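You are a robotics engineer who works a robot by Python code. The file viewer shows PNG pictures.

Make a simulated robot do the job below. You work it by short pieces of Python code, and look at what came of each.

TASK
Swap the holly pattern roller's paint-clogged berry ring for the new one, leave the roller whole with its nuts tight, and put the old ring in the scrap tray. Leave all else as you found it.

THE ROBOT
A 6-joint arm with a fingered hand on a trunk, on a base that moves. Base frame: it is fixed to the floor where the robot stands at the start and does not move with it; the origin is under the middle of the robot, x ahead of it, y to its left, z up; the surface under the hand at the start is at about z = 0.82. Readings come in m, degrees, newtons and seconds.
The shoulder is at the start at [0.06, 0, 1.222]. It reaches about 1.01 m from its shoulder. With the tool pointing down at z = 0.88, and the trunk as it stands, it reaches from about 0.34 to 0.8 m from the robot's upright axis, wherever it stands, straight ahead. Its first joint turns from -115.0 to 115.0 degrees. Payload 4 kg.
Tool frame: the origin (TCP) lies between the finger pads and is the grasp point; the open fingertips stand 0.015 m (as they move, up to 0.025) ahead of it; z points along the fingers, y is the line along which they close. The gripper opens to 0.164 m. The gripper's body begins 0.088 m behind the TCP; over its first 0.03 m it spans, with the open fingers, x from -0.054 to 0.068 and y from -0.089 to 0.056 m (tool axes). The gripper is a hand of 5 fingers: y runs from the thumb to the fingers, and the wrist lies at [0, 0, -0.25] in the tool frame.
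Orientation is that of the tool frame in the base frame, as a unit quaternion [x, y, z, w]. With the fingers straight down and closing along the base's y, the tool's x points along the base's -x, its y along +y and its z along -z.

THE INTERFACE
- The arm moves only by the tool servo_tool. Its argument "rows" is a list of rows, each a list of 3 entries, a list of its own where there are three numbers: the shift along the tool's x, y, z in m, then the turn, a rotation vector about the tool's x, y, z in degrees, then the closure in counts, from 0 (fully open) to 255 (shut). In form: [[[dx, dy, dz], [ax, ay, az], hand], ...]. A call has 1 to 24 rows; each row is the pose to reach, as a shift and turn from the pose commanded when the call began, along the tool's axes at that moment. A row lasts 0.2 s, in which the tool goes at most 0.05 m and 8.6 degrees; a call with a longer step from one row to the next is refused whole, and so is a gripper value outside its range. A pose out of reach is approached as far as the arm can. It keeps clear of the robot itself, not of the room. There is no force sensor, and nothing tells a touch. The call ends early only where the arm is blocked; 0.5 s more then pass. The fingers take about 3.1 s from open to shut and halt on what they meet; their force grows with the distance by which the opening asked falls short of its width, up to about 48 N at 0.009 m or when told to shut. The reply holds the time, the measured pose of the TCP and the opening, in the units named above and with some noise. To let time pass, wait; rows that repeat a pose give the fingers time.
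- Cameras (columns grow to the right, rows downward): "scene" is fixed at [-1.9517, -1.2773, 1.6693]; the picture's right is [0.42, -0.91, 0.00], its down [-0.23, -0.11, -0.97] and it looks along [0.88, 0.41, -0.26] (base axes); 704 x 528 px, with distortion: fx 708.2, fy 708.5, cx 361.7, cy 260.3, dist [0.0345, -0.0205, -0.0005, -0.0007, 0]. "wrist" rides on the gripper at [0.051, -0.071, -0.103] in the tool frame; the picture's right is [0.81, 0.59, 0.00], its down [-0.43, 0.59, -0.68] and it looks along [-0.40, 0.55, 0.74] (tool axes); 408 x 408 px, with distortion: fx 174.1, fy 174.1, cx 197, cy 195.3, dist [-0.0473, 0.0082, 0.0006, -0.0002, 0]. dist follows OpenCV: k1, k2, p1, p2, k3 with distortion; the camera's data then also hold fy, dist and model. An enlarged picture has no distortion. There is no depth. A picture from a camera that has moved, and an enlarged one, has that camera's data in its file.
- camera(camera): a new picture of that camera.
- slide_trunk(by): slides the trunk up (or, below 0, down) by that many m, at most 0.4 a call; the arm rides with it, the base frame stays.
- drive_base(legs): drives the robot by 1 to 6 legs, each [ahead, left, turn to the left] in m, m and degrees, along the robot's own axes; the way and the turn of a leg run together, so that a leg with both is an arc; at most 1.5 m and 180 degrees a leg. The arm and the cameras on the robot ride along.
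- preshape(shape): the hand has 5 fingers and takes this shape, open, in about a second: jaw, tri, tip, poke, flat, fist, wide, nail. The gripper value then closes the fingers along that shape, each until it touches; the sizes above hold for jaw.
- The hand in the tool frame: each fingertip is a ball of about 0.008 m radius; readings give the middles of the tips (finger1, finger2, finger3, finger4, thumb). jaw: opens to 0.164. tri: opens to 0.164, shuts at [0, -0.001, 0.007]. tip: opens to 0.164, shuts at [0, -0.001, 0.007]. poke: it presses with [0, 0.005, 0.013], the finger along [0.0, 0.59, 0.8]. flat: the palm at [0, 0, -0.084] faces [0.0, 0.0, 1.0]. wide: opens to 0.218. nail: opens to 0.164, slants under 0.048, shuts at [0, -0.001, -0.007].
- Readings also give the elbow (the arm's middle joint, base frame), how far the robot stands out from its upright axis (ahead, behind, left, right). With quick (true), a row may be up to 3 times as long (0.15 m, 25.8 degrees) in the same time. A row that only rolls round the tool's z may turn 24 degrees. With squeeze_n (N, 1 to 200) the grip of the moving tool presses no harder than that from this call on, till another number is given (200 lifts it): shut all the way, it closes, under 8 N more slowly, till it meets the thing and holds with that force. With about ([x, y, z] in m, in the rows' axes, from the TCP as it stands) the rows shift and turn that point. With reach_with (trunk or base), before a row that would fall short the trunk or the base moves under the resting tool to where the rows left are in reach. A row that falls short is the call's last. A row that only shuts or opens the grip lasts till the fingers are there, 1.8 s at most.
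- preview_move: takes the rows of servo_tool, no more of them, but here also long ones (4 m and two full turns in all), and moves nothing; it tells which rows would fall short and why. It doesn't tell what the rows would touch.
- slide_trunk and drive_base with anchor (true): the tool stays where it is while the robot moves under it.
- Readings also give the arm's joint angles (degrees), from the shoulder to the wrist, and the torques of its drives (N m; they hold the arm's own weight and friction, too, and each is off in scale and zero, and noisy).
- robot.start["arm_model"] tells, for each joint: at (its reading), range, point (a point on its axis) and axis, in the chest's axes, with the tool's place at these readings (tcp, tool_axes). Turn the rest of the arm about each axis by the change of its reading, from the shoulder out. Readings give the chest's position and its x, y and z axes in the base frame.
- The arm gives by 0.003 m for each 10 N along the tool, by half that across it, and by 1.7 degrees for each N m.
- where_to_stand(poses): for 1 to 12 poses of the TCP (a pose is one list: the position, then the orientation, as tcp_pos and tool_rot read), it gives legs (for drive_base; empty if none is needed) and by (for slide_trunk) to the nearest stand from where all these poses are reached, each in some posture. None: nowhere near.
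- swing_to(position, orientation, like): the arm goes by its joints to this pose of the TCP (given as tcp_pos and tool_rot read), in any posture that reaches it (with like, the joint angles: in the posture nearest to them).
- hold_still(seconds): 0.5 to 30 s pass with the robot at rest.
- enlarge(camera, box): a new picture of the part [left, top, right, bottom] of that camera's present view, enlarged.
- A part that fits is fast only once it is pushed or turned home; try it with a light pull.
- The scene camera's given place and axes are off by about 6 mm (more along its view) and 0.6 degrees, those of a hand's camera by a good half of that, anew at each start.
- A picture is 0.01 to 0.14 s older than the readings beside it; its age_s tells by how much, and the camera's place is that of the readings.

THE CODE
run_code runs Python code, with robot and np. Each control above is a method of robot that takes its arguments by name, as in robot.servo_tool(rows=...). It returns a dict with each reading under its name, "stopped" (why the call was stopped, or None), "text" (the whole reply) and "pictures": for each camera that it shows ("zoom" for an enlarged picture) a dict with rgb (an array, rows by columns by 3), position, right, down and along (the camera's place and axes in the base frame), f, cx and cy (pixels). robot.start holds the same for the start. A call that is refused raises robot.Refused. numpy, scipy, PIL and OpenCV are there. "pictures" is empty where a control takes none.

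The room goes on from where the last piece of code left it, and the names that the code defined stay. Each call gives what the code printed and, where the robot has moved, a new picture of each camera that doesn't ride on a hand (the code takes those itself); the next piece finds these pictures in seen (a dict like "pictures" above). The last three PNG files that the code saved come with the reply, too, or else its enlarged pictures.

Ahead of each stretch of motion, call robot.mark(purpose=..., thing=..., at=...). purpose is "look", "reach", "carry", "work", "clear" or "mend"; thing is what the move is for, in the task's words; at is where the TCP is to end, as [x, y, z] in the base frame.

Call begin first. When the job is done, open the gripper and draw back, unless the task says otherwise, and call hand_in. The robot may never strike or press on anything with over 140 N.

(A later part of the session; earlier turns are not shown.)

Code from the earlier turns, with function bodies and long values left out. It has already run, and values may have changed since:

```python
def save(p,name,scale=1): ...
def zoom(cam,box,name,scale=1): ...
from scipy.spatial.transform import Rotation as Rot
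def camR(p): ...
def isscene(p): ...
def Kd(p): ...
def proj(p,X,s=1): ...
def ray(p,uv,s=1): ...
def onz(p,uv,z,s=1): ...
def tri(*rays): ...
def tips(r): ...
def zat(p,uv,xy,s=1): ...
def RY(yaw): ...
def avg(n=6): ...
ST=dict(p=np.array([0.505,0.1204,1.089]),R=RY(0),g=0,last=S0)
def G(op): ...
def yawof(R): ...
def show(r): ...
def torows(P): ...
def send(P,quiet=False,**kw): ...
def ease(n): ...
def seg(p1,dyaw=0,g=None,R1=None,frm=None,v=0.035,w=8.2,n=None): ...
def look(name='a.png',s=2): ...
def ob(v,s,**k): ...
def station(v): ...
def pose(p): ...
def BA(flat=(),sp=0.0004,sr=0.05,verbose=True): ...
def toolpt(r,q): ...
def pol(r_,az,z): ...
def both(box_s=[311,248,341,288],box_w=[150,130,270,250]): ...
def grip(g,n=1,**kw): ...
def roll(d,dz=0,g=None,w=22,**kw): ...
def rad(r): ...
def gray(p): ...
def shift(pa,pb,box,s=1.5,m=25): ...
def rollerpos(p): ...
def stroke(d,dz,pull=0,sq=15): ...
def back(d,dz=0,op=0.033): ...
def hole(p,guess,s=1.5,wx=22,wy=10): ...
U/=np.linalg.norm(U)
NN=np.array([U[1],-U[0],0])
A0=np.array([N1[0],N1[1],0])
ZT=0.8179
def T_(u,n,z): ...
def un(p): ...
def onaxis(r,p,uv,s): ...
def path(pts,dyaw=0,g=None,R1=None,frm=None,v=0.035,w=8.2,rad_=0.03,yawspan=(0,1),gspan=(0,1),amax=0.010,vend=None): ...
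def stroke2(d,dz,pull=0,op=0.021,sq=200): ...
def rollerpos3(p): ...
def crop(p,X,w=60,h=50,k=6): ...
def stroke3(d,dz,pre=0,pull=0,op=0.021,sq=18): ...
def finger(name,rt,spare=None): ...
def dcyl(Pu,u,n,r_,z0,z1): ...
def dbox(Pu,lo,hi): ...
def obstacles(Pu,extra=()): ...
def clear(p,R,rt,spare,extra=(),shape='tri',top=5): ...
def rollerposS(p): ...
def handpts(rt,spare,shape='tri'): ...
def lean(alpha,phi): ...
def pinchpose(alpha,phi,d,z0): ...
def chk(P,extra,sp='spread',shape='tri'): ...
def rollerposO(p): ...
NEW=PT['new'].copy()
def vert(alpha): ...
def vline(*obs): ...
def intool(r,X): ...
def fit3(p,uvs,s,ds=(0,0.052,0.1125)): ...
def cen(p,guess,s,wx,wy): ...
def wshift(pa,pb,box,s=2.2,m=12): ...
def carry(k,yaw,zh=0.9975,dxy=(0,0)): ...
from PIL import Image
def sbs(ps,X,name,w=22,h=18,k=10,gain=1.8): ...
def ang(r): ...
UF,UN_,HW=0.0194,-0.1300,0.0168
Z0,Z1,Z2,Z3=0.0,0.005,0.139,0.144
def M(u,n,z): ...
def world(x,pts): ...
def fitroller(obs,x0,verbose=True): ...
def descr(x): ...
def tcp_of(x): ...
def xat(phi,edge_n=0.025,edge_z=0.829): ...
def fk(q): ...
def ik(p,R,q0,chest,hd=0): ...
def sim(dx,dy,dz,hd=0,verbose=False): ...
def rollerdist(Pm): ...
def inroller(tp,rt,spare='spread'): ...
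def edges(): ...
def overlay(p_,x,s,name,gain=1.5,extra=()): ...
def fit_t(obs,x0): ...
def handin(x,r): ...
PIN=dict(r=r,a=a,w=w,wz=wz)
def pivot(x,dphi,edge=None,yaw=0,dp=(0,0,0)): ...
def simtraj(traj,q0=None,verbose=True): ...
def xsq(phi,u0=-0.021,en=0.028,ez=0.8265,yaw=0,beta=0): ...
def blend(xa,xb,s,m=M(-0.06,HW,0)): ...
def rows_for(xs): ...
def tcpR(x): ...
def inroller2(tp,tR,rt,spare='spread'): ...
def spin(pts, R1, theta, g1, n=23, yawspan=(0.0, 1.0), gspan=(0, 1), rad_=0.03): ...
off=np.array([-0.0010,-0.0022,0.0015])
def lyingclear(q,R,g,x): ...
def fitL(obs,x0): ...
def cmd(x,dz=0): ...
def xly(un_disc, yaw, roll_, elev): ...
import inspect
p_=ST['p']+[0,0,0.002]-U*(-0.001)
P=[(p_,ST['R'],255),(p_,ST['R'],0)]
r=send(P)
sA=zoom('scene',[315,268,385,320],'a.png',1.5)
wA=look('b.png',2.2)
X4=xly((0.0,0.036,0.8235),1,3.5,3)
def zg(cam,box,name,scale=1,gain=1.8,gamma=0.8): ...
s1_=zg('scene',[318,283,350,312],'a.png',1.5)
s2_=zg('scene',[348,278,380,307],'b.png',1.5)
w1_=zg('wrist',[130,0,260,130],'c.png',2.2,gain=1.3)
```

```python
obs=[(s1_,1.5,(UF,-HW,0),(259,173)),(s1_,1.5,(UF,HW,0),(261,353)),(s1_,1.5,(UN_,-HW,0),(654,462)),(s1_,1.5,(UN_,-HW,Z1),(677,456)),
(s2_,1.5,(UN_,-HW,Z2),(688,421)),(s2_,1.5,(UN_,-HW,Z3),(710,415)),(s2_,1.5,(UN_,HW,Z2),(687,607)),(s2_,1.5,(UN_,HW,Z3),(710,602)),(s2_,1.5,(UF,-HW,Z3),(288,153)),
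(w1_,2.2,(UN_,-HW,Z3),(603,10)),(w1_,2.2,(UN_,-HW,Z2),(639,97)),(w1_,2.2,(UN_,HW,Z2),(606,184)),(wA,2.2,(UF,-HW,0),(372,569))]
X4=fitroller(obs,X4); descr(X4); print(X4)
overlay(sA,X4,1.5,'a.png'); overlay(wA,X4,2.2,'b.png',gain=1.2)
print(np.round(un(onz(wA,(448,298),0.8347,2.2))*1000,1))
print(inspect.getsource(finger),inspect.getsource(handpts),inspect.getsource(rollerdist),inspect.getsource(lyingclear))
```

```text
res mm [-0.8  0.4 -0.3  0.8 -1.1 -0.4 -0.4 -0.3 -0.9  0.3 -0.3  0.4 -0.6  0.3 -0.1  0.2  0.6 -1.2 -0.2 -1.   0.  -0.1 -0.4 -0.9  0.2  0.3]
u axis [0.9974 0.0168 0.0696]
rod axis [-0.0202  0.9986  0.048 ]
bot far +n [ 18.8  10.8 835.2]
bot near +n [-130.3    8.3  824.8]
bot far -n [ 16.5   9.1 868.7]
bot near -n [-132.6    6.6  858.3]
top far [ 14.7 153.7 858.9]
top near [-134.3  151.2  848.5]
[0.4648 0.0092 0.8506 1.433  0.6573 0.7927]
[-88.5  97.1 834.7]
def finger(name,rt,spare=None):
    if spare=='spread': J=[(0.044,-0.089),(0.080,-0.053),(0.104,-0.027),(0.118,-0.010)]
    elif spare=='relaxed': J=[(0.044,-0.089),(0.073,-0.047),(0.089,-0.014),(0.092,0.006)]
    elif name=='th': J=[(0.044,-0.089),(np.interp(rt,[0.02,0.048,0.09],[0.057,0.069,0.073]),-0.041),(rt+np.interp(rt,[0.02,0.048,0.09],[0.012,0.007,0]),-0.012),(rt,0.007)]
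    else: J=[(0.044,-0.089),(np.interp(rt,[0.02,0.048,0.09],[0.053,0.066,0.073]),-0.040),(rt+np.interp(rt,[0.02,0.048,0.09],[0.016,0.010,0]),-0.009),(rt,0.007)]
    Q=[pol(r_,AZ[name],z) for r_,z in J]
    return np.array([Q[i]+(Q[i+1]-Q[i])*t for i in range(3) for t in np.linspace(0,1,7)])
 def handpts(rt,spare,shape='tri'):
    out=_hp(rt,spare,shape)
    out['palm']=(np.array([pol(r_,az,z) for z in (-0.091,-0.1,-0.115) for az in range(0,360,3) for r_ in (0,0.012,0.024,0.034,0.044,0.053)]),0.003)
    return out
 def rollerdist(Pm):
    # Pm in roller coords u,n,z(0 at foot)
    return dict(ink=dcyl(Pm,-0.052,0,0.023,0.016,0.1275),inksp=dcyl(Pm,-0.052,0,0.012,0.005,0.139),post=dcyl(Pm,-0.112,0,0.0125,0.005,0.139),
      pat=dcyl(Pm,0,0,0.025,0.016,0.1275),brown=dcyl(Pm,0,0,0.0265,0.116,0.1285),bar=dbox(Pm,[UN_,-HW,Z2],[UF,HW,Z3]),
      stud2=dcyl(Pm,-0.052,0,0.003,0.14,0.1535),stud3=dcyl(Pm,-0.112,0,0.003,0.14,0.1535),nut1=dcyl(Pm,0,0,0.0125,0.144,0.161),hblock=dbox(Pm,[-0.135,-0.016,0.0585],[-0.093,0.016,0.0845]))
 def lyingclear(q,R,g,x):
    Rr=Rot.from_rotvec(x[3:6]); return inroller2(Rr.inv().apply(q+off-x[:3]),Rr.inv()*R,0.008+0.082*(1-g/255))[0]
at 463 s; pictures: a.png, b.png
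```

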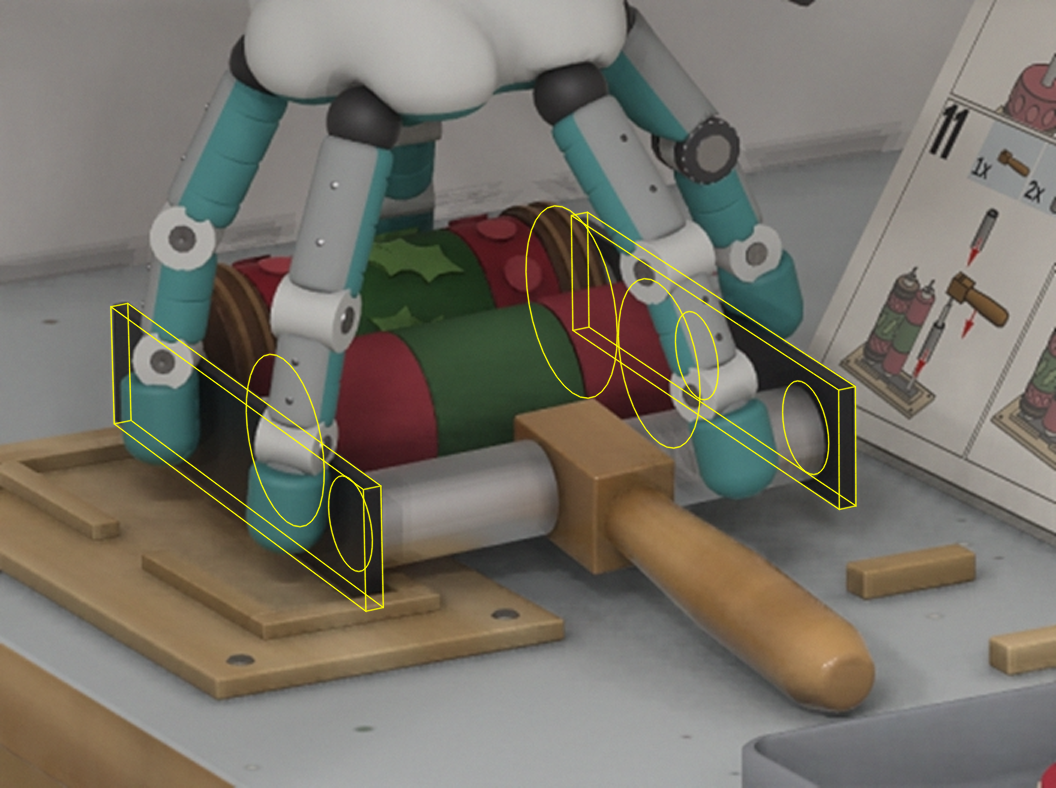

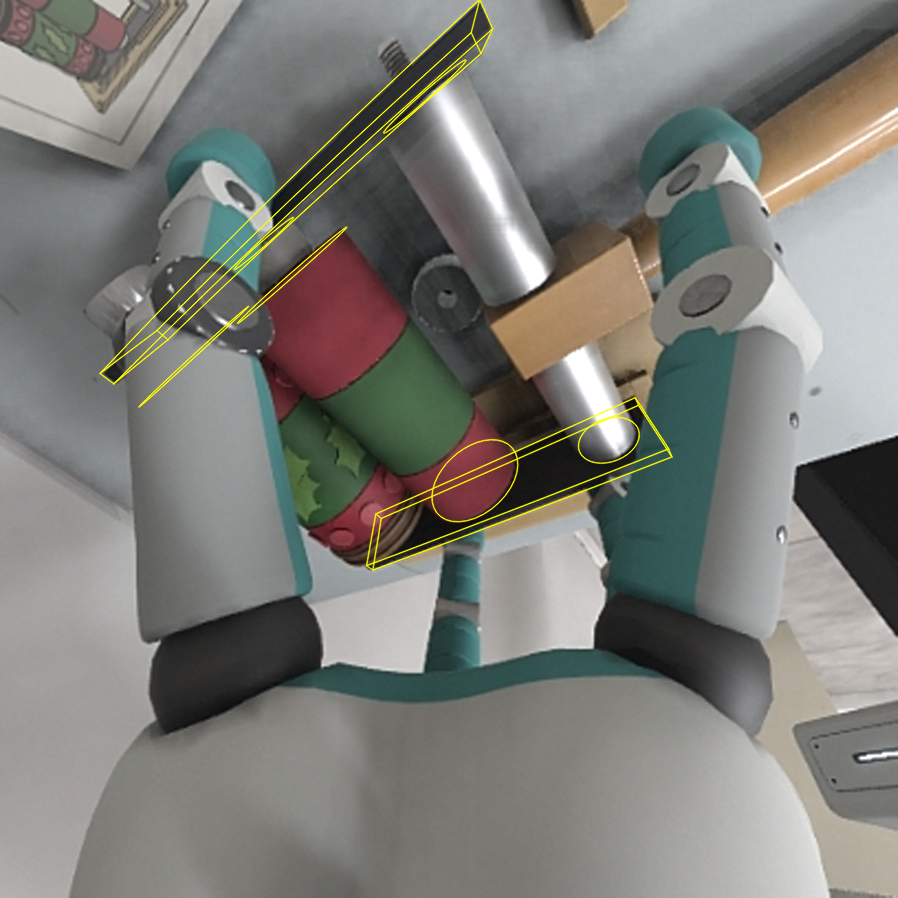

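```python
print(np.round(un(NEW)*1000,1) if np.size(NEW)==3 else NEW, off, PIN if not isinstance(PIN,dict) else PIN.keys())
off=np.array([-0.0012,-0.0022,0.0017])
R4=Rot.from_rotvec(X4[3:6]); upv=R4.apply([0,1,0]); print(upv)
gp,gR=tcp_of(X4); hv=gp-gR.apply([0,0,0.034])-off
print(np.round(un(gp)*1000,1),yawof(gR),yawof(ST['R']))
L1=seg(ST['p']+upv*0.052,v=0.016)
print(len(L1),[lyingclear(q,R,g,X4) for q,R,g in L1])
sv=dict(ST); ST['p'],ST['R'],ST['g']=L1[-1]
th=(yawof(gR)-yawof(ST['R'])); print(th)
P2=spin([ST['p']+[0,0,0.012],np.r_[(hv-gR.apply([0,0,0.03]))[:2],0.932],hv],gR,th,G(0.028),n=23,gspan=(0.05,0.85))
def cardclear(q,R,g):
    res=[]
    for n_,(Q,r_) in handpts(0.008+0.082*(1-g/255),'spread','tri').items():
        W=q+off+R.apply(Q)-A0; n1=W@NN; z1=(q+off+R.apply(Q))[:,2]-ZT
        res.append((round(float(((0.207-n1)*np.cos(np.radians(30))+z1*0.5).min()-r_)*1000,1),n_))
    return min(res)
for q,R,g in P2[::2]: print(np.round(un(q)*1000),round(yawof(R)),lyingclear(q,R,g,X4),cardclear(q,R,g))
ST.update(sv)
```

```text
[117.9 183.1 838.1] [-0.001  -0.0022  0.0015] dict_keys(['r', 'a', 'w', 'wz'])
[-0.08   -0.0272  0.9964]
[-92.  150.2 857.9] -126.28870022932622 54.892113472643054
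5 [(-3.0, 'f2', 'bot'), (-0.4, 'f2', 'bot'), (13.5, 'f2', 'bot'), (26.4, 'f3', 'bot'), (30.9, 'f3', 'bot')]
-181.18081370196927
[-71.  68. 919.] 47 (29.9, 'f3', 'pat') (84.6, 'th')
[-72.  71. 925.] 31 (34.0, 'f3', 'pat') (94.3, 'th')
[-76.  81. 928.] 15 (38.2, 'f3', 'pat') (83.1, 'f4')
[-80.  91. 929.] -1 (38.6, 'f2', 'ink') (61.7, 'f4')
[-84. 103. 930.] -16 (41.0, 'f2', 'ink') (45.5, 'f4')
[-88. 116. 930.] -32 (43.1, 'f2', 'ink') (35.7, 'f4')
[-93. 128. 930.] -48 (43.2, 'f2', 'ink') (32.4, 'f4')
[-96. 140. 926.] -64 (38.9, 'f2', 'ink') (34.4, 'f4')
[-98. 147. 916.] -79 (33.4, 'f2', 'ink') (43.5, 'f4')
[-97. 148. 905.] -95 (24.8, 'f2', 'bar') (57.7, 'f3')
[-96. 148. 896.] -110 (17.5, 'f2', 'bar') (55.3, 'f3')
[-95. 148. 890.] -126 (12.3, 'f3', 'bar') (55.0, 'f3')
at 463 s; pictures: none, as the robot has not moved
```

```python
def tipsin(r,x):
    R=Rot.from_quat(r['tool_rot']); W=np.array(r['tcp_pos'])+R.apply(r['fingertips'])
    return np.round(Rot.from_rotvec(x[3:6]).inv().apply(W-x[:3])*[1,-1,1]*1000,1)
print(tipsin(r,X4))
```

```text
[[-156.   -14.7   93.7]
 [-103.8   -1.8   -7. ]
 [ -33.8   -2.1   -8.9]
 [  32.6  -17.    91.8]
 [ -65.8  -14.9  151.3]]
at 463 s; pictures: none, as the robot has not moved
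```

```python
robot.mark(purpose='mend',thing='holly pattern roller',at=[float(v) for v in hv+off])
r=send(L1); print(r['fingertips'])
P2=spin([ST['p']+[0,0,0.012],np.r_[(hv-gR.apply([0,0,0.03]))[:2],0.932],hv],gR,th,G(0.028),n=23,gspan=(0.05,0.85))
r=send(P2); print(r['fingertips'])
sA=zoom('scene',[315,268,385,320],'a.png',1.5); wA=look('b.png',2.2)
overlay(sA,X4,1.5,'a.png'); overlay(wA,X4,2.2,'b.png',gain=1.2)
```

```text
t 464.6 stop None tcp [0.4715, -0.0824, 0.9169] err mm [-0.6 -0.8  1.1] rot err [-0.12  0.18 -0.08] open 0.164
  j [7.2, 31.2, 0.0, 81.1, 0.0, 60.2, -152.2] tq [0.73, -22.11, 0.77, -9.04, 0.15, -0.23, -0.07]
[[0.1079, -0.0346, -0.0066], [0.0519, 0.0732, 0.0073], [-0.0518, 0.0729, 0.0073], [-0.1063, -0.0343, -0.0051], [-0.0006, -0.0896, 0.0072]]
t 469.8 stop None tcp [0.5225, -0.1484, 0.8897] err mm [-0.9 -1.2 -0. ] rot err [ 0.01  0.11 -0.31] open 0.0273
  j [14.8, 44.8, 0.0, 63.0, 8.1, 66.5, 18.9] tq [0.47, -25.78, 0.68, -8.79, 0.33, -0.18, -0.07]
[[0.1116, -0.0364, -0.0101], [0.0119, 0.017, 0.0062], [-0.0126, 0.0175, 0.0056], [-0.113, -0.0368, -0.0111], [0.0, -0.0217, 0.0076]]
at 470 s; pictures: scene, a.png, b.png
```

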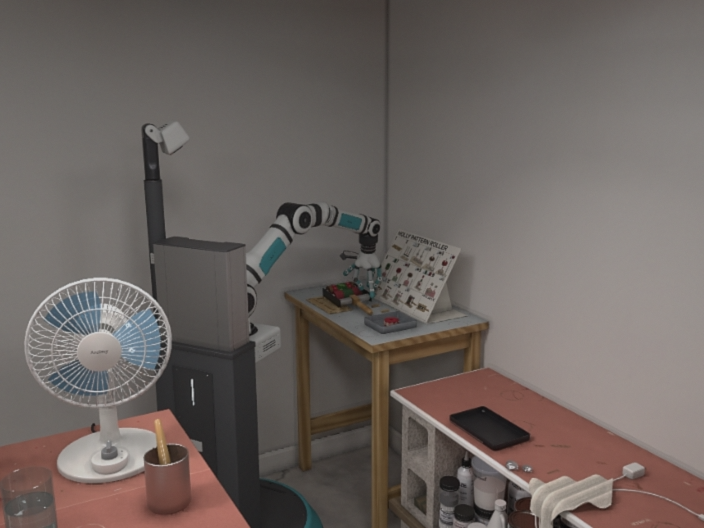

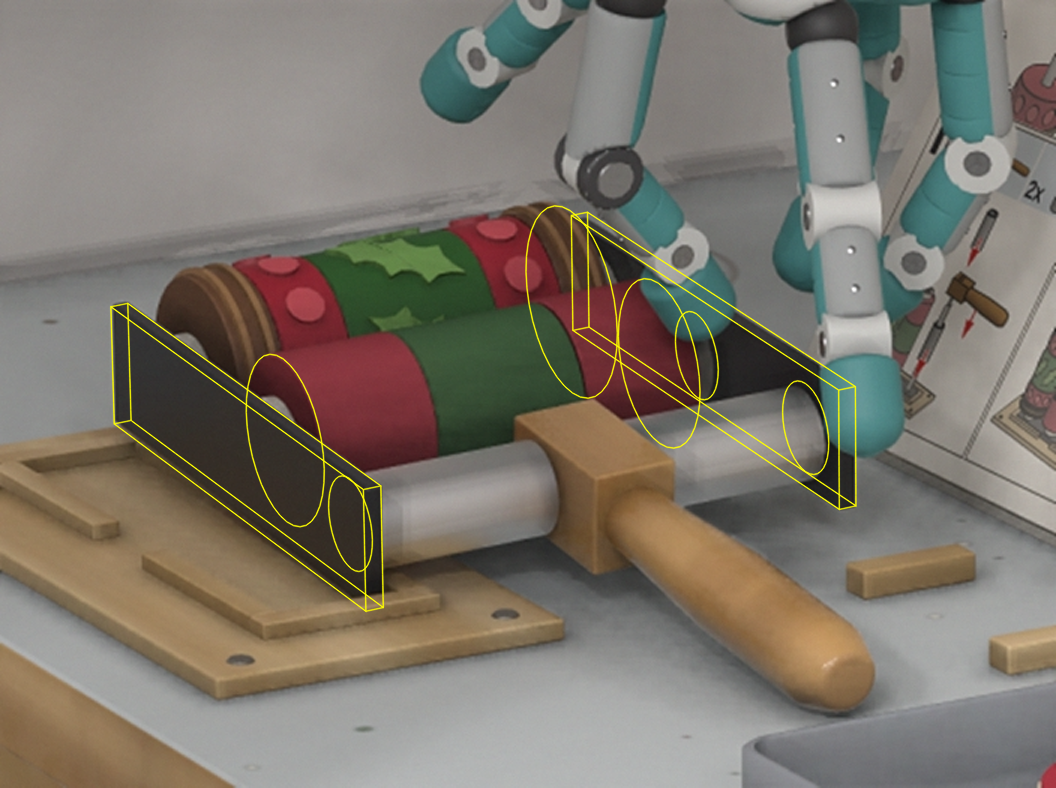

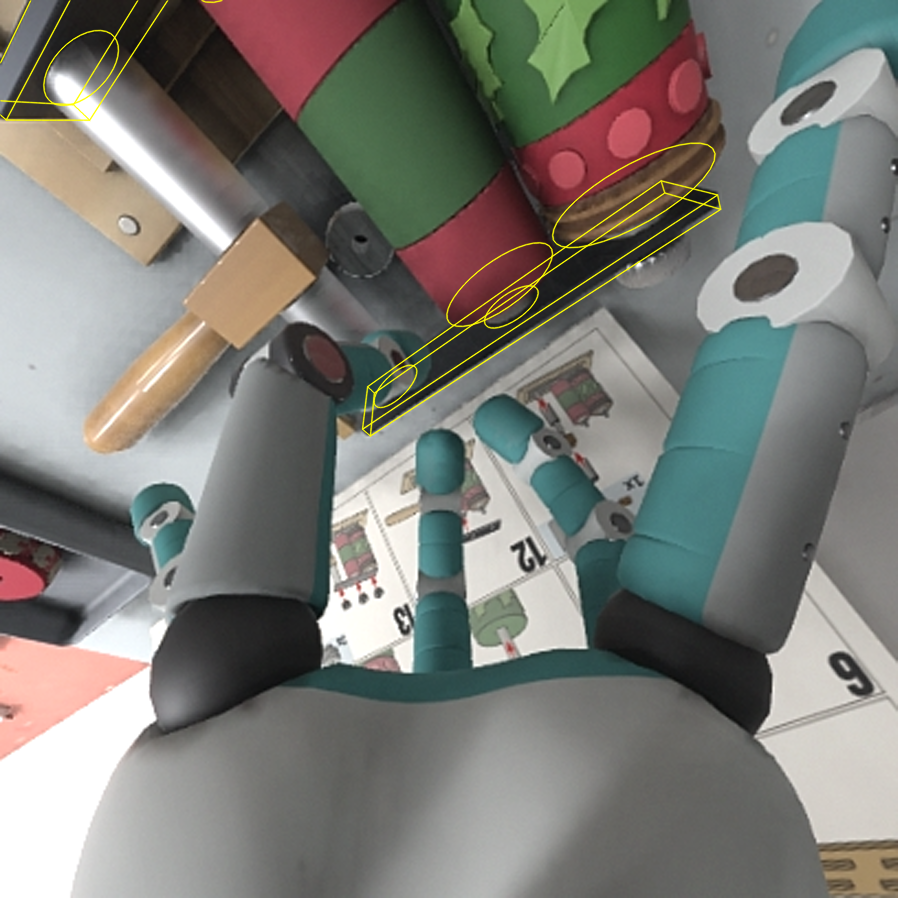

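```python
off=np.array([-0.001,-0.0015,0.001])
robot.mark(purpose='mend',thing='holly pattern roller',at=[float(v) for v in gp])
P=seg(gp-off,v=0.009)
r=send(P); print(handin(X4,r)); print(tipsin(r,X4)); print(r['fingertips'])
sA=zg('scene',[348,274,384,307],'a.png',1.5); wA=zg('wrist',[130,110,280,260],'b.png',2.2,gain=1.3)
```

```text
t 471.4 stop None tcp [0.5258, -0.1473, 0.8574] err mm [-1.9 -2.7  0.5] rot err [ 0.1   0.16 -0.19] open 0.028
  j [14.4, 47.1, 0.0, 64.0, 8.2, 63.2, 18.7] tq [1.33, -25.8, 0.79, -8.55, 0.43, -0.18, -0.14]
(array([-88.8,  -6.2, 142.6]), array([ 0.2, -0.2, -0. ]))
[[  22.7  -27.1  105.7]
 [ -75.9   -1.7  161.4]
 [-101.4    1.2  161.3]
 [-202.2   -7.5  105.4]
 [ -88.     1.4  120.9]]
[[0.1127, -0.0373, -0.0111], [0.0125, 0.0188, 0.0055], [-0.0132, 0.0188, 0.0062], [-0.113, -0.0368, -0.0111], [0.0, -0.0217, 0.0076]]
at 471 s; pictures: scene, a.png, b.png
```

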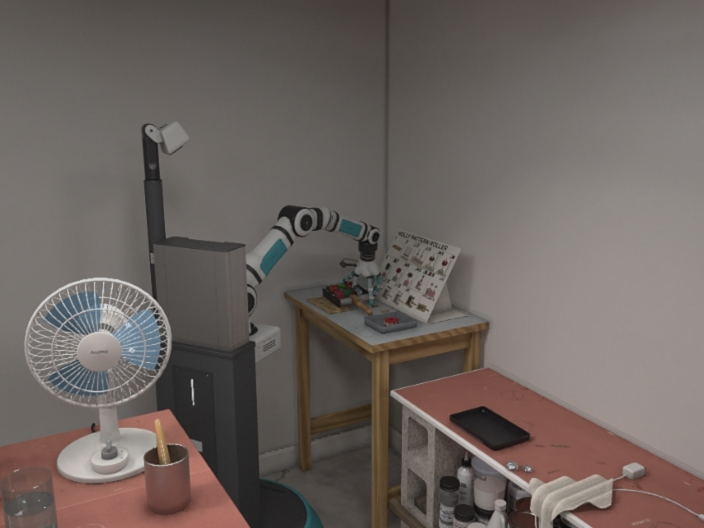

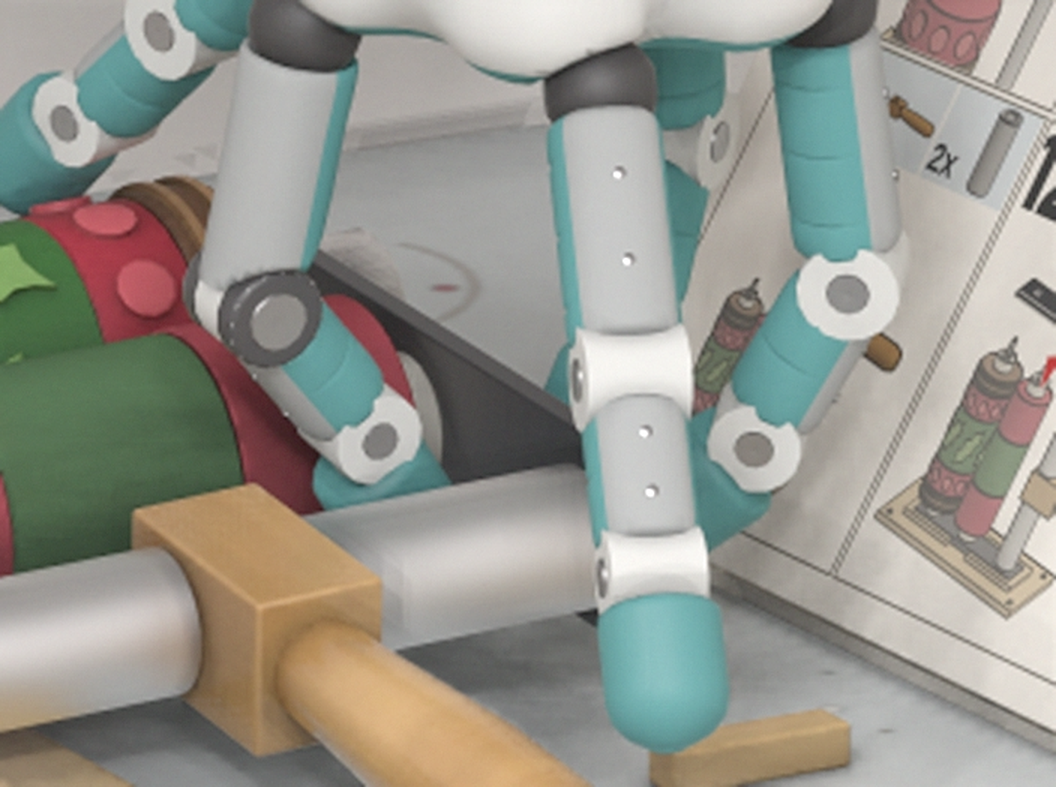

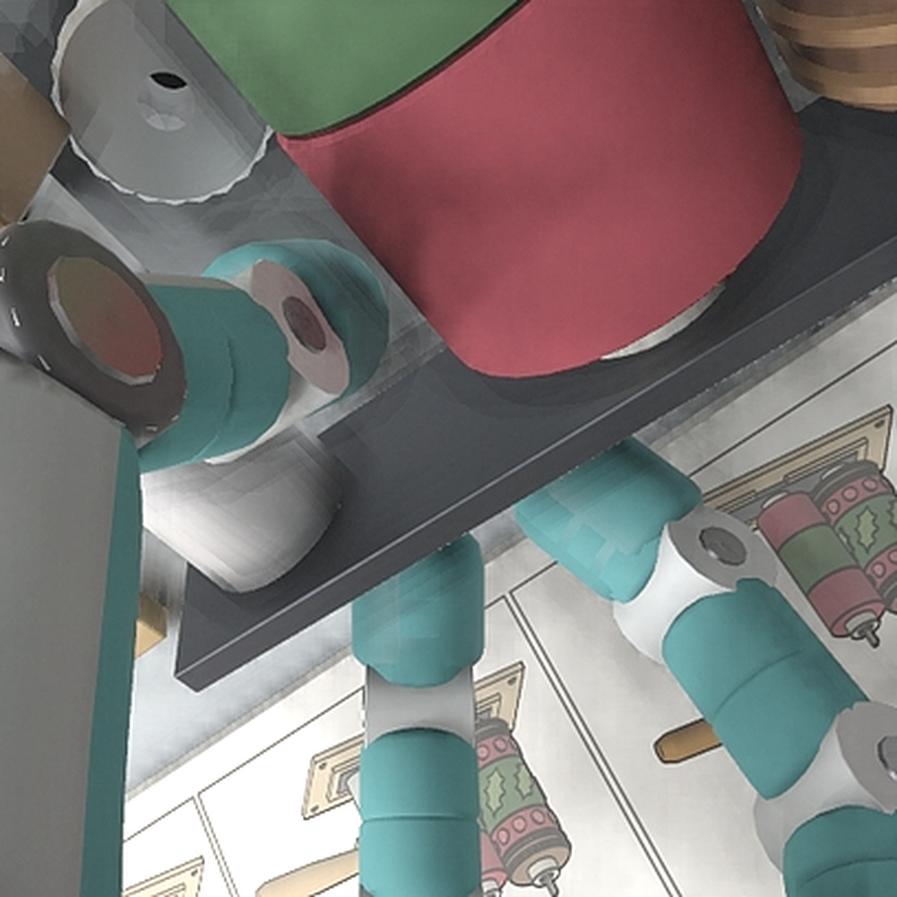

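```python
r=send([(ST['p'],ST['R'],G(0.002))],squeeze_n=18); print(r['fingertips']); print(tipsin(r,X4))
sA=zg('scene',[348,274,384,307],'a.png',1.5); wA=zg('wrist',[130,110,280,260],'b.png',2.2,gain=1.3)
r2=robot.camera(camera='wrist'); print({k:v for k,v in r2.items() if k not in('pictures',)})
```

```text
t 473.5 stop None tcp [0.5254, -0.1481, 0.8717] err mm [-2.3 -3.5 14.8] rot err [-0.09 -0.71 -0.35] open 0.0007
  j [14.6, 46.4, 0.0, 63.5, 8.3, 63.7, 18.6] tq [-1.05, -11.88, 0.6, -0.97, 0.45, 0.76, -0.1]
[[0.1059, -0.0335, -0.0049], [0.0049, 0.0067, 0.0053], [-0.0036, 0.0064, 0.0075], [-0.1017, -0.0334, -0.0016], [-0.0002, 0.0031, 0.0001]]
[[  16.5  -34.8  110.4]
 [ -83.3  -15.7  150.2]
 [ -91.6  -12.7  149.9]
 [-189.9  -12.2  109.5]
 [ -88.8  -20.4  146.5]]
{'stopped': None, 'text': 'taken', 'taken': ''}
at 474 s; pictures: scene, a.png, b.png
```

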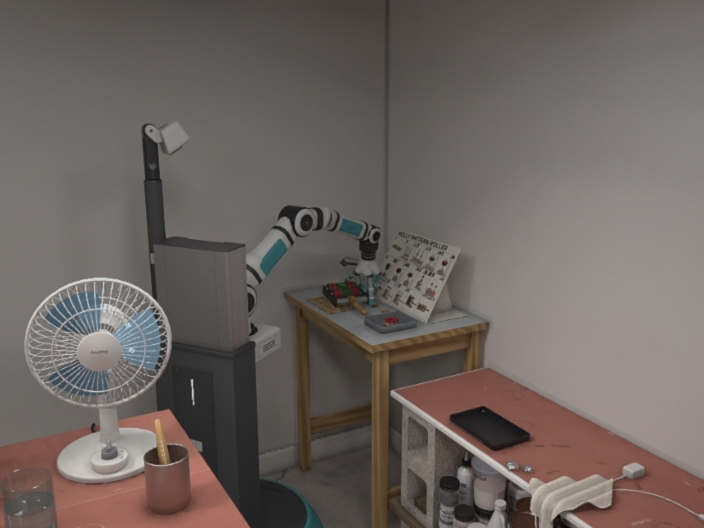

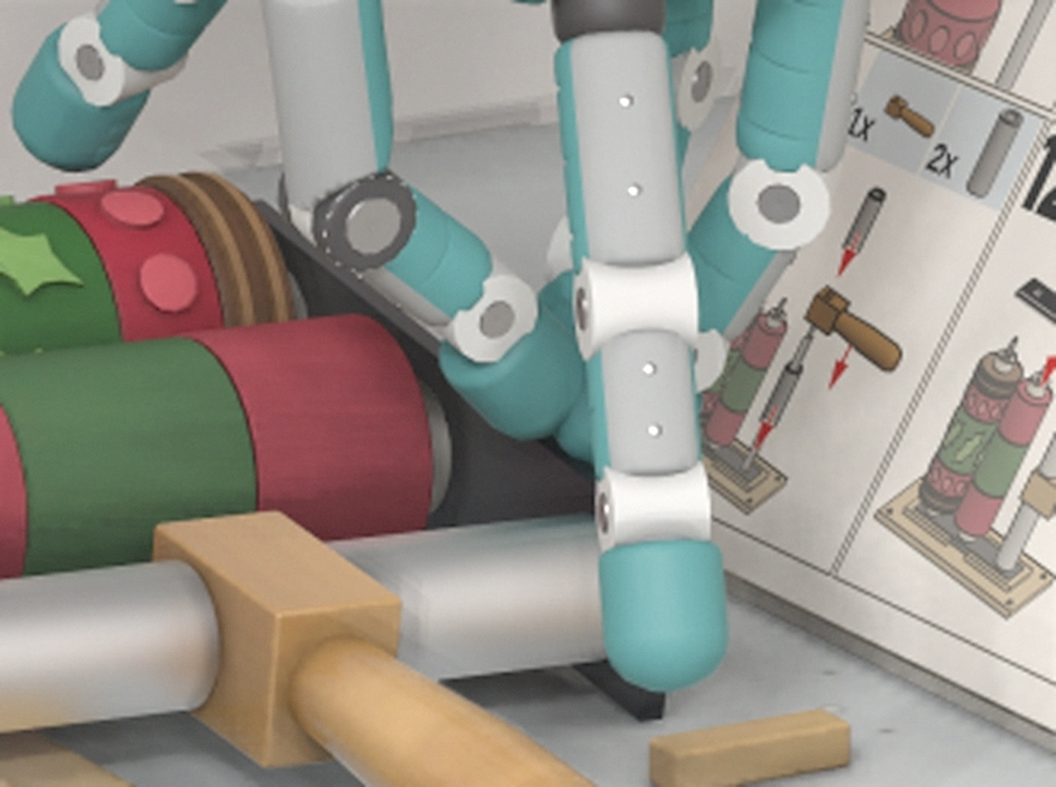

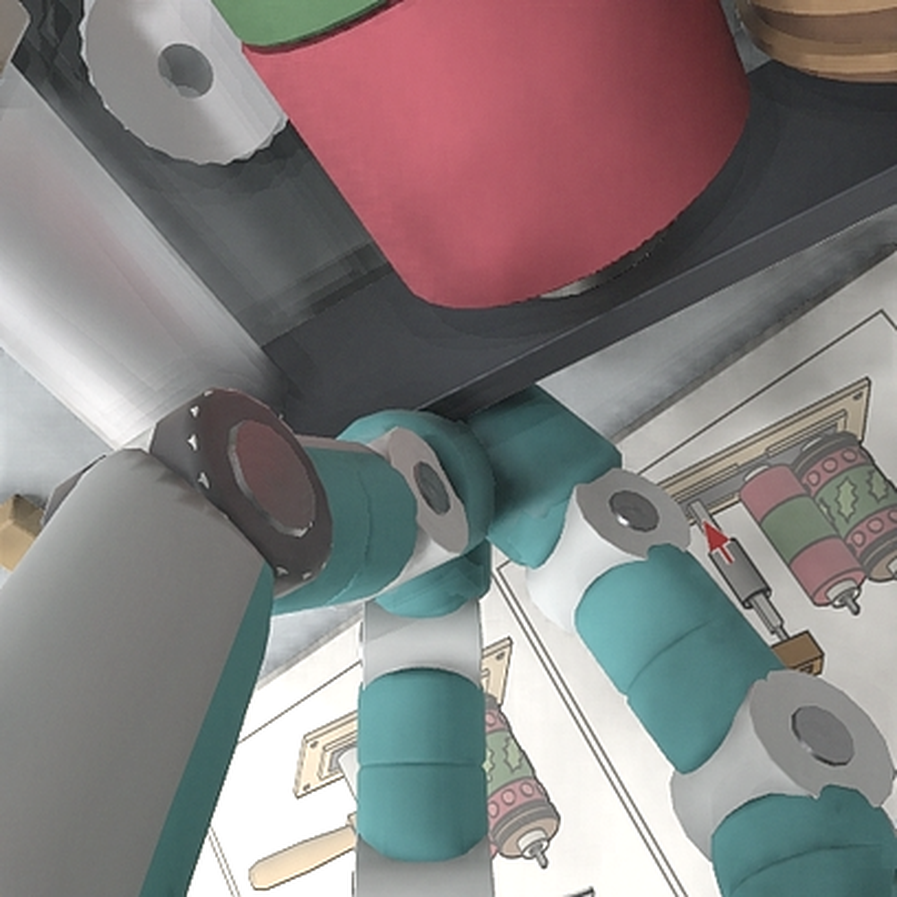

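```python
zt_=gR.apply([0,0,1]); p0_=ST['p'].copy()
robot.mark(purpose='mend',thing='holly pattern roller',at=[float(v) for v in p0_-zt_*0.028+off])
P=[(p0_-zt_*0.010,gR,ST['g']),(p0_-zt_*0.020,gR,ST['g']),(p0_-zt_*0.026,gR,G(0.015)),(p0_-zt_*0.028,gR,G(0.028)),(p0_-zt_*0.028,gR,G(0.028))]
r=send(P); print(r['fingertips'])
sA=zoom('scene',[315,268,385,320],'a.png',1.5); wA=look('b.png',2.2)
overlay(sA,X4,1.5,'a.png'); overlay(wA,X4,2.2,'b.png',gain=1.2)
```

```text
t 475.4 stop None tcp [0.5224, -0.1497, 0.8865] err mm [-1.6 -2.4  2. ] rot err [-0.05  0.21 -0.2 ] open 0.0272
  j [14.7, 45.1, 0.0, 63.2, 8.0, 66.0, 18.8] tq [0.88, -25.57, 0.62, -8.88, 0.41, -0.13, -0.1]
[[0.1126, -0.0357, -0.0101], [0.0129, 0.0181, 0.0057], [-0.0136, 0.0176, 0.0059], [-0.1125, -0.0356, -0.0114], [0.0003, -0.0221, 0.0076]]
at 475 s; pictures: scene, a.png, b.png
```

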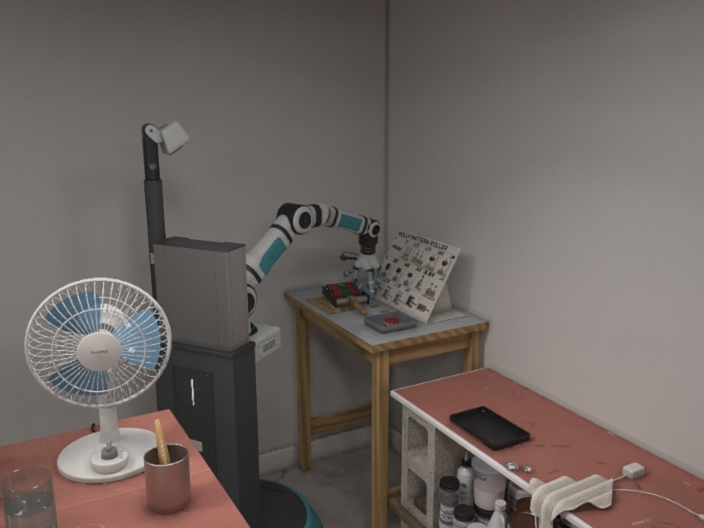

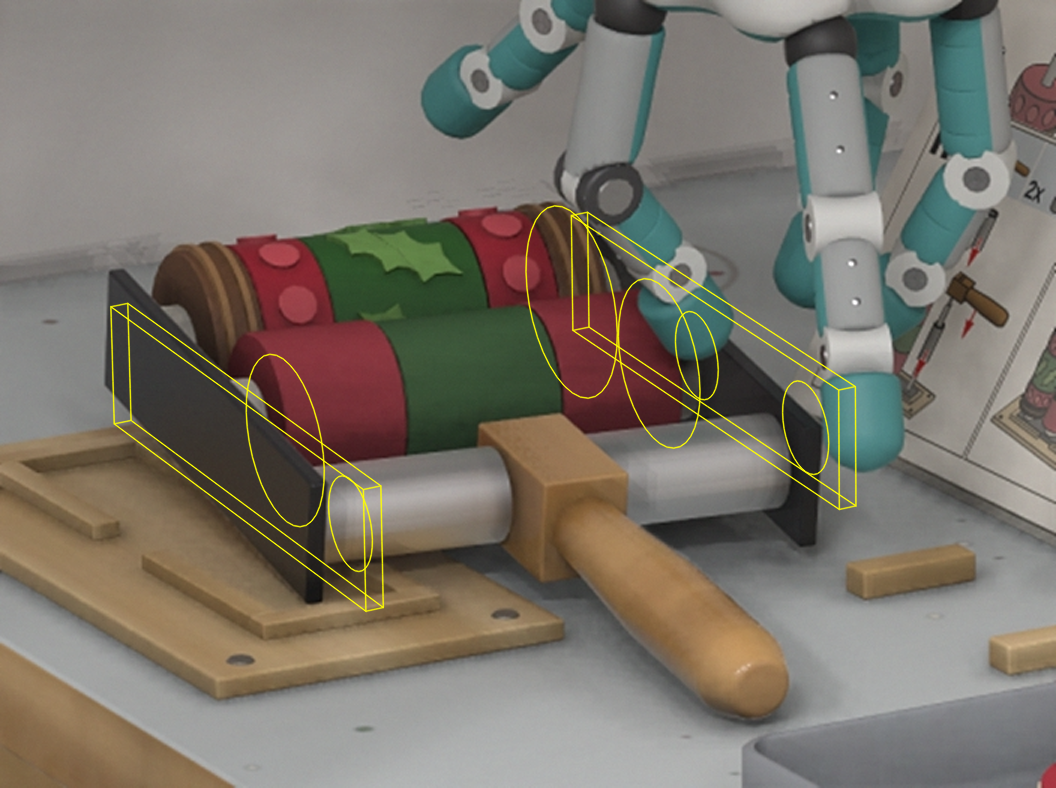

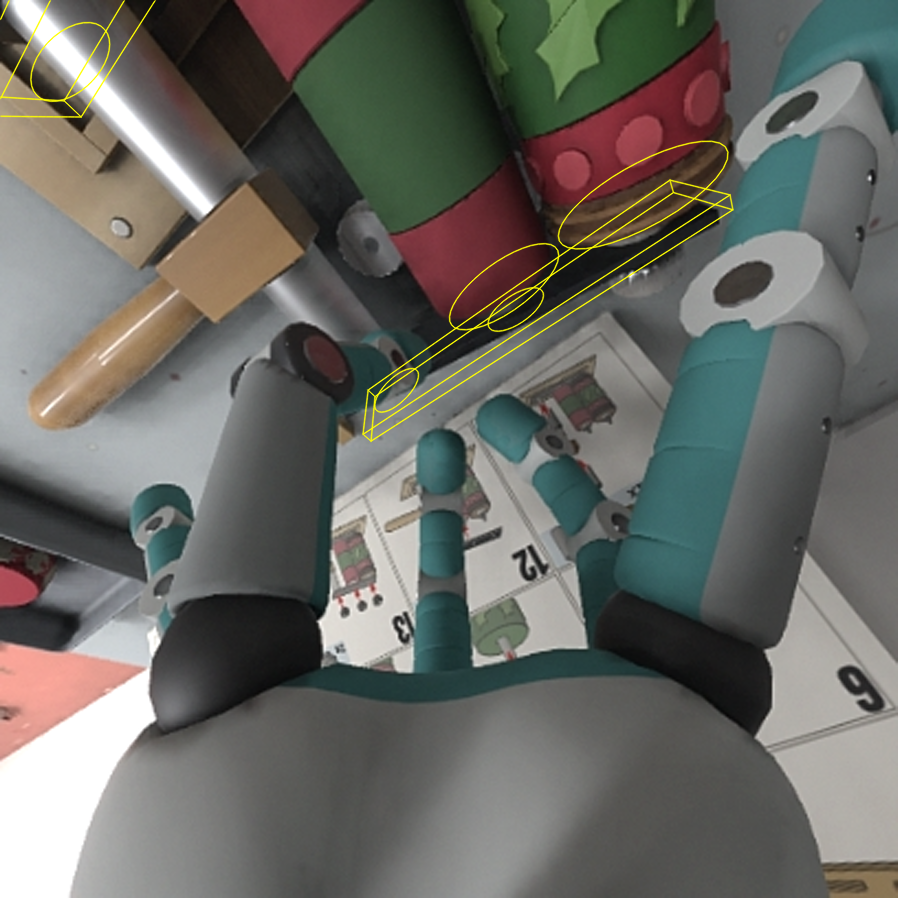

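```python
s1_=zg('scene',[318,281,350,312],'a.png',1.5); s2_=zg('scene',[348,280,380,309],'b.png',1.5); w1_=zg('wrist',[130,40,350,220],'c.png',2.2,gain=1.5)
```

```text
at 475 s; pictures: a.png, b.png, c.png
```

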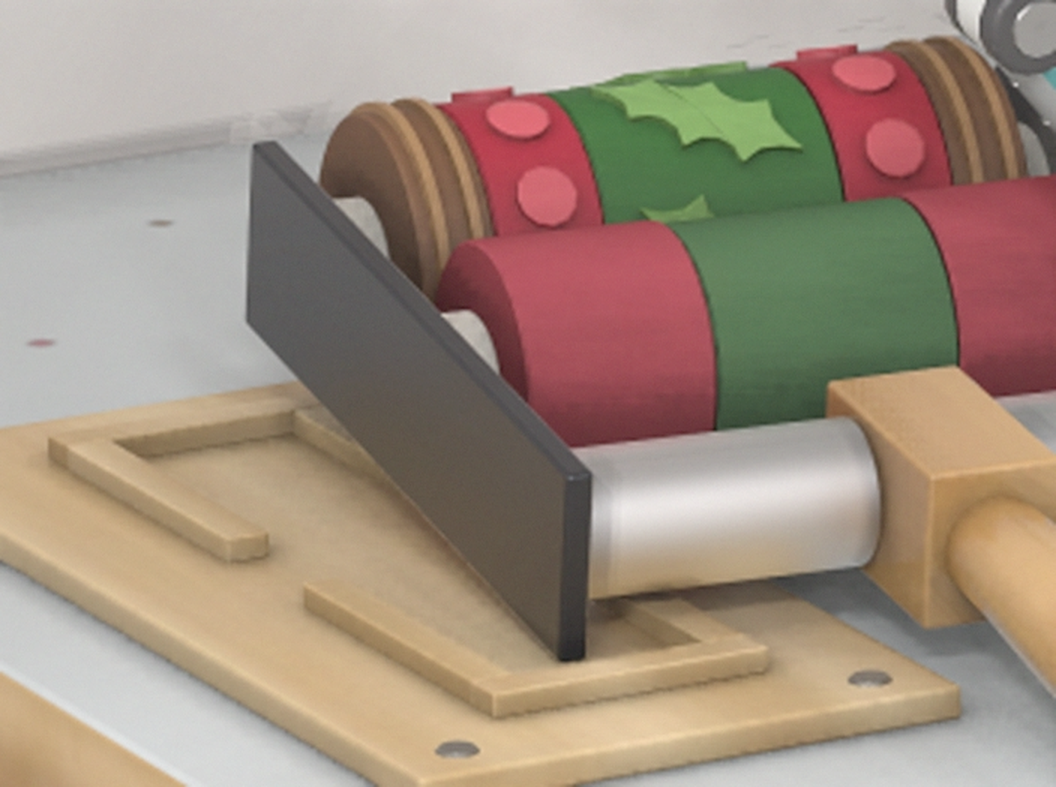

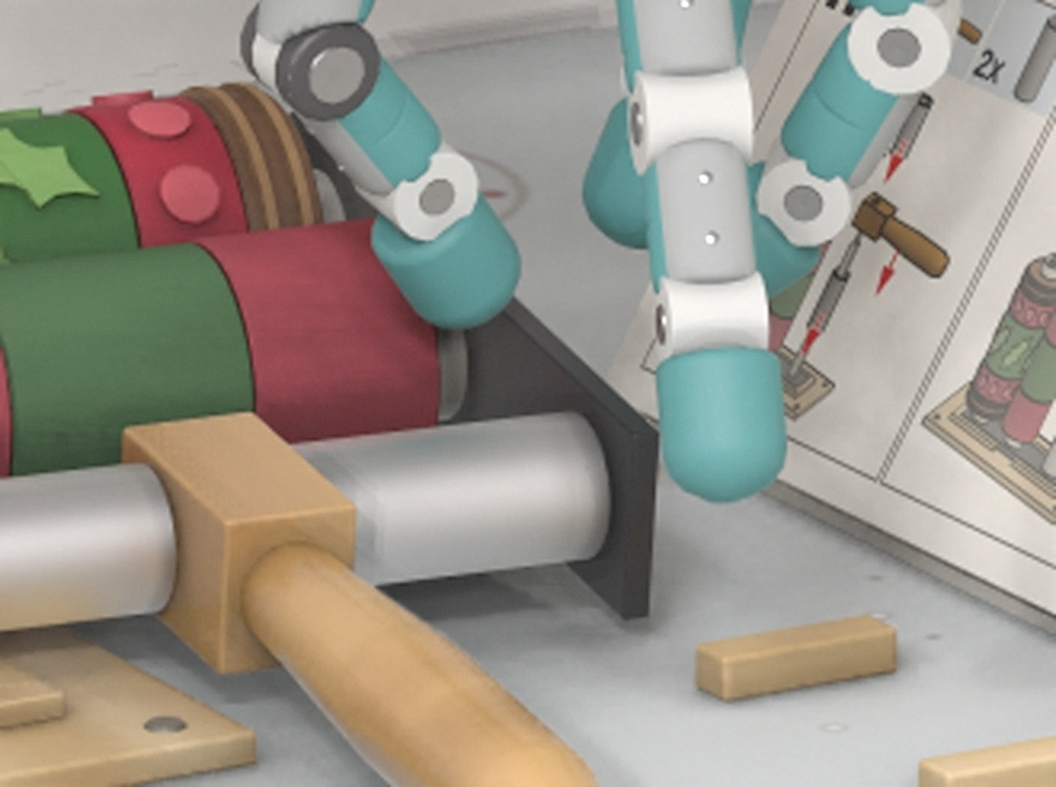

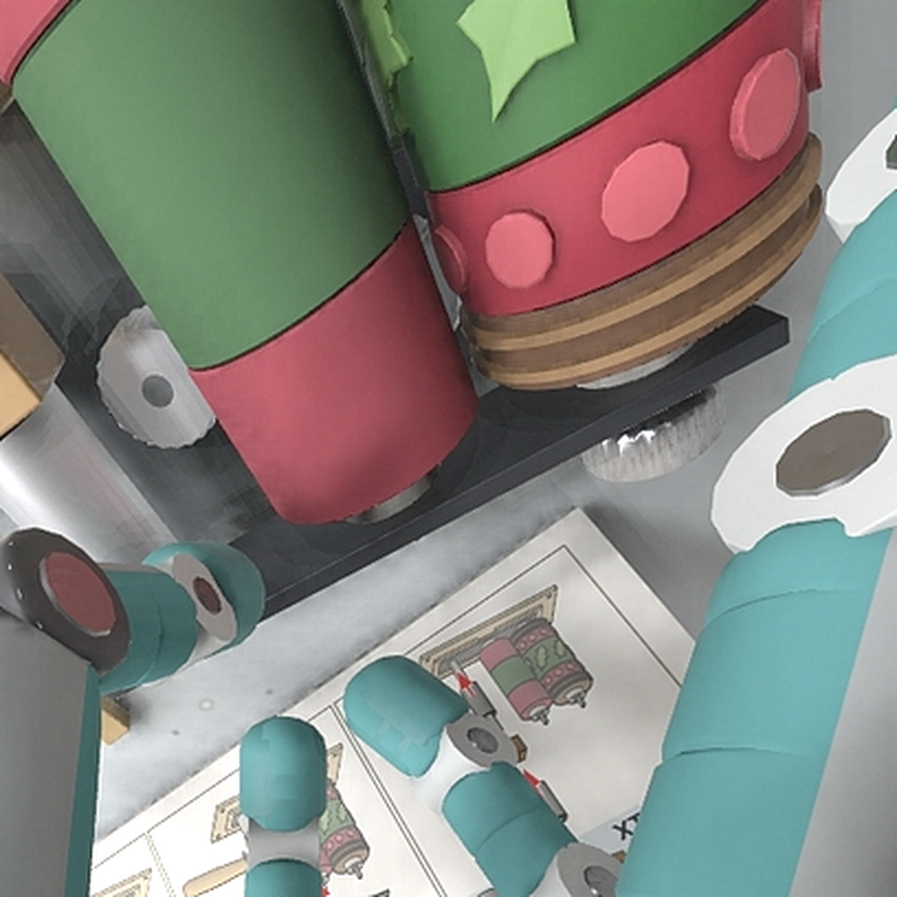

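```python
obs=[(s1_,1.5,(UF,-HW,0),(253,144)),(s1_,1.5,(UF,-HW,Z1),(275,141)),(s1_,1.5,(UF,HW,0),(247,319)),(s1_,1.5,(UN_,-HW,0),(567,478)),(s1_,1.5,(UN_,-HW,Z1),(591,474)),
(s2_,1.5,(UN_,-HW,Z2),(635,437)),(s2_,1.5,(UN_,-HW,Z3),(658,434)),(s2_,1.5,(UN_,HW,Z2),(625,619)),(s2_,1.5,(UN_,HW,Z3),(649,616)),
(w1_,2.2,(UF,-HW,Z3),(789,345)),(w1_,2.2,(UF,-HW,Z2),(789,318)),(w1_,2.2,(UF,HW,Z2),(756,305))]
X5=fitroller(obs,X4); descr(X5); print(X5)
overlay(s1_,X5,1.5,'a.png'); overlay(wA,X5,2.2,'b.png',gain=1.2)
print(np.round(un(onz(w1_,(157,391),0.8347,2.2))*1000,1))
```

```text
res mm [ -0.1  -0.2   0.8  -0.2  -0.3   0.6  -0.4   0.1   0.3   0.3  -0.2  -0.2   0.6  -0.2  -0.5   0.1   0.    0.    0.5   0.6   0.3   0.4 -18.1  -7.7]
u axis [0.9864 0.1104 0.1215]
rod axis [-0.11    0.9939 -0.0101]
bot far +n [ 29.8  13.6 842.5]
bot near +n [-117.6   -2.9  824.3]
bot far -n [ 25.7  13.5 875.8]
bot near -n [-121.7   -3.   857.7]
top far [ 11.9 156.6 857.7]
top near [-135.5  140.1  839.6]
[0.4723 0.0165 0.8568 1.5276 0.5732 0.747 ]
[-86.1  99.  834.7]
at 475 s; pictures: a.png, b.png
```

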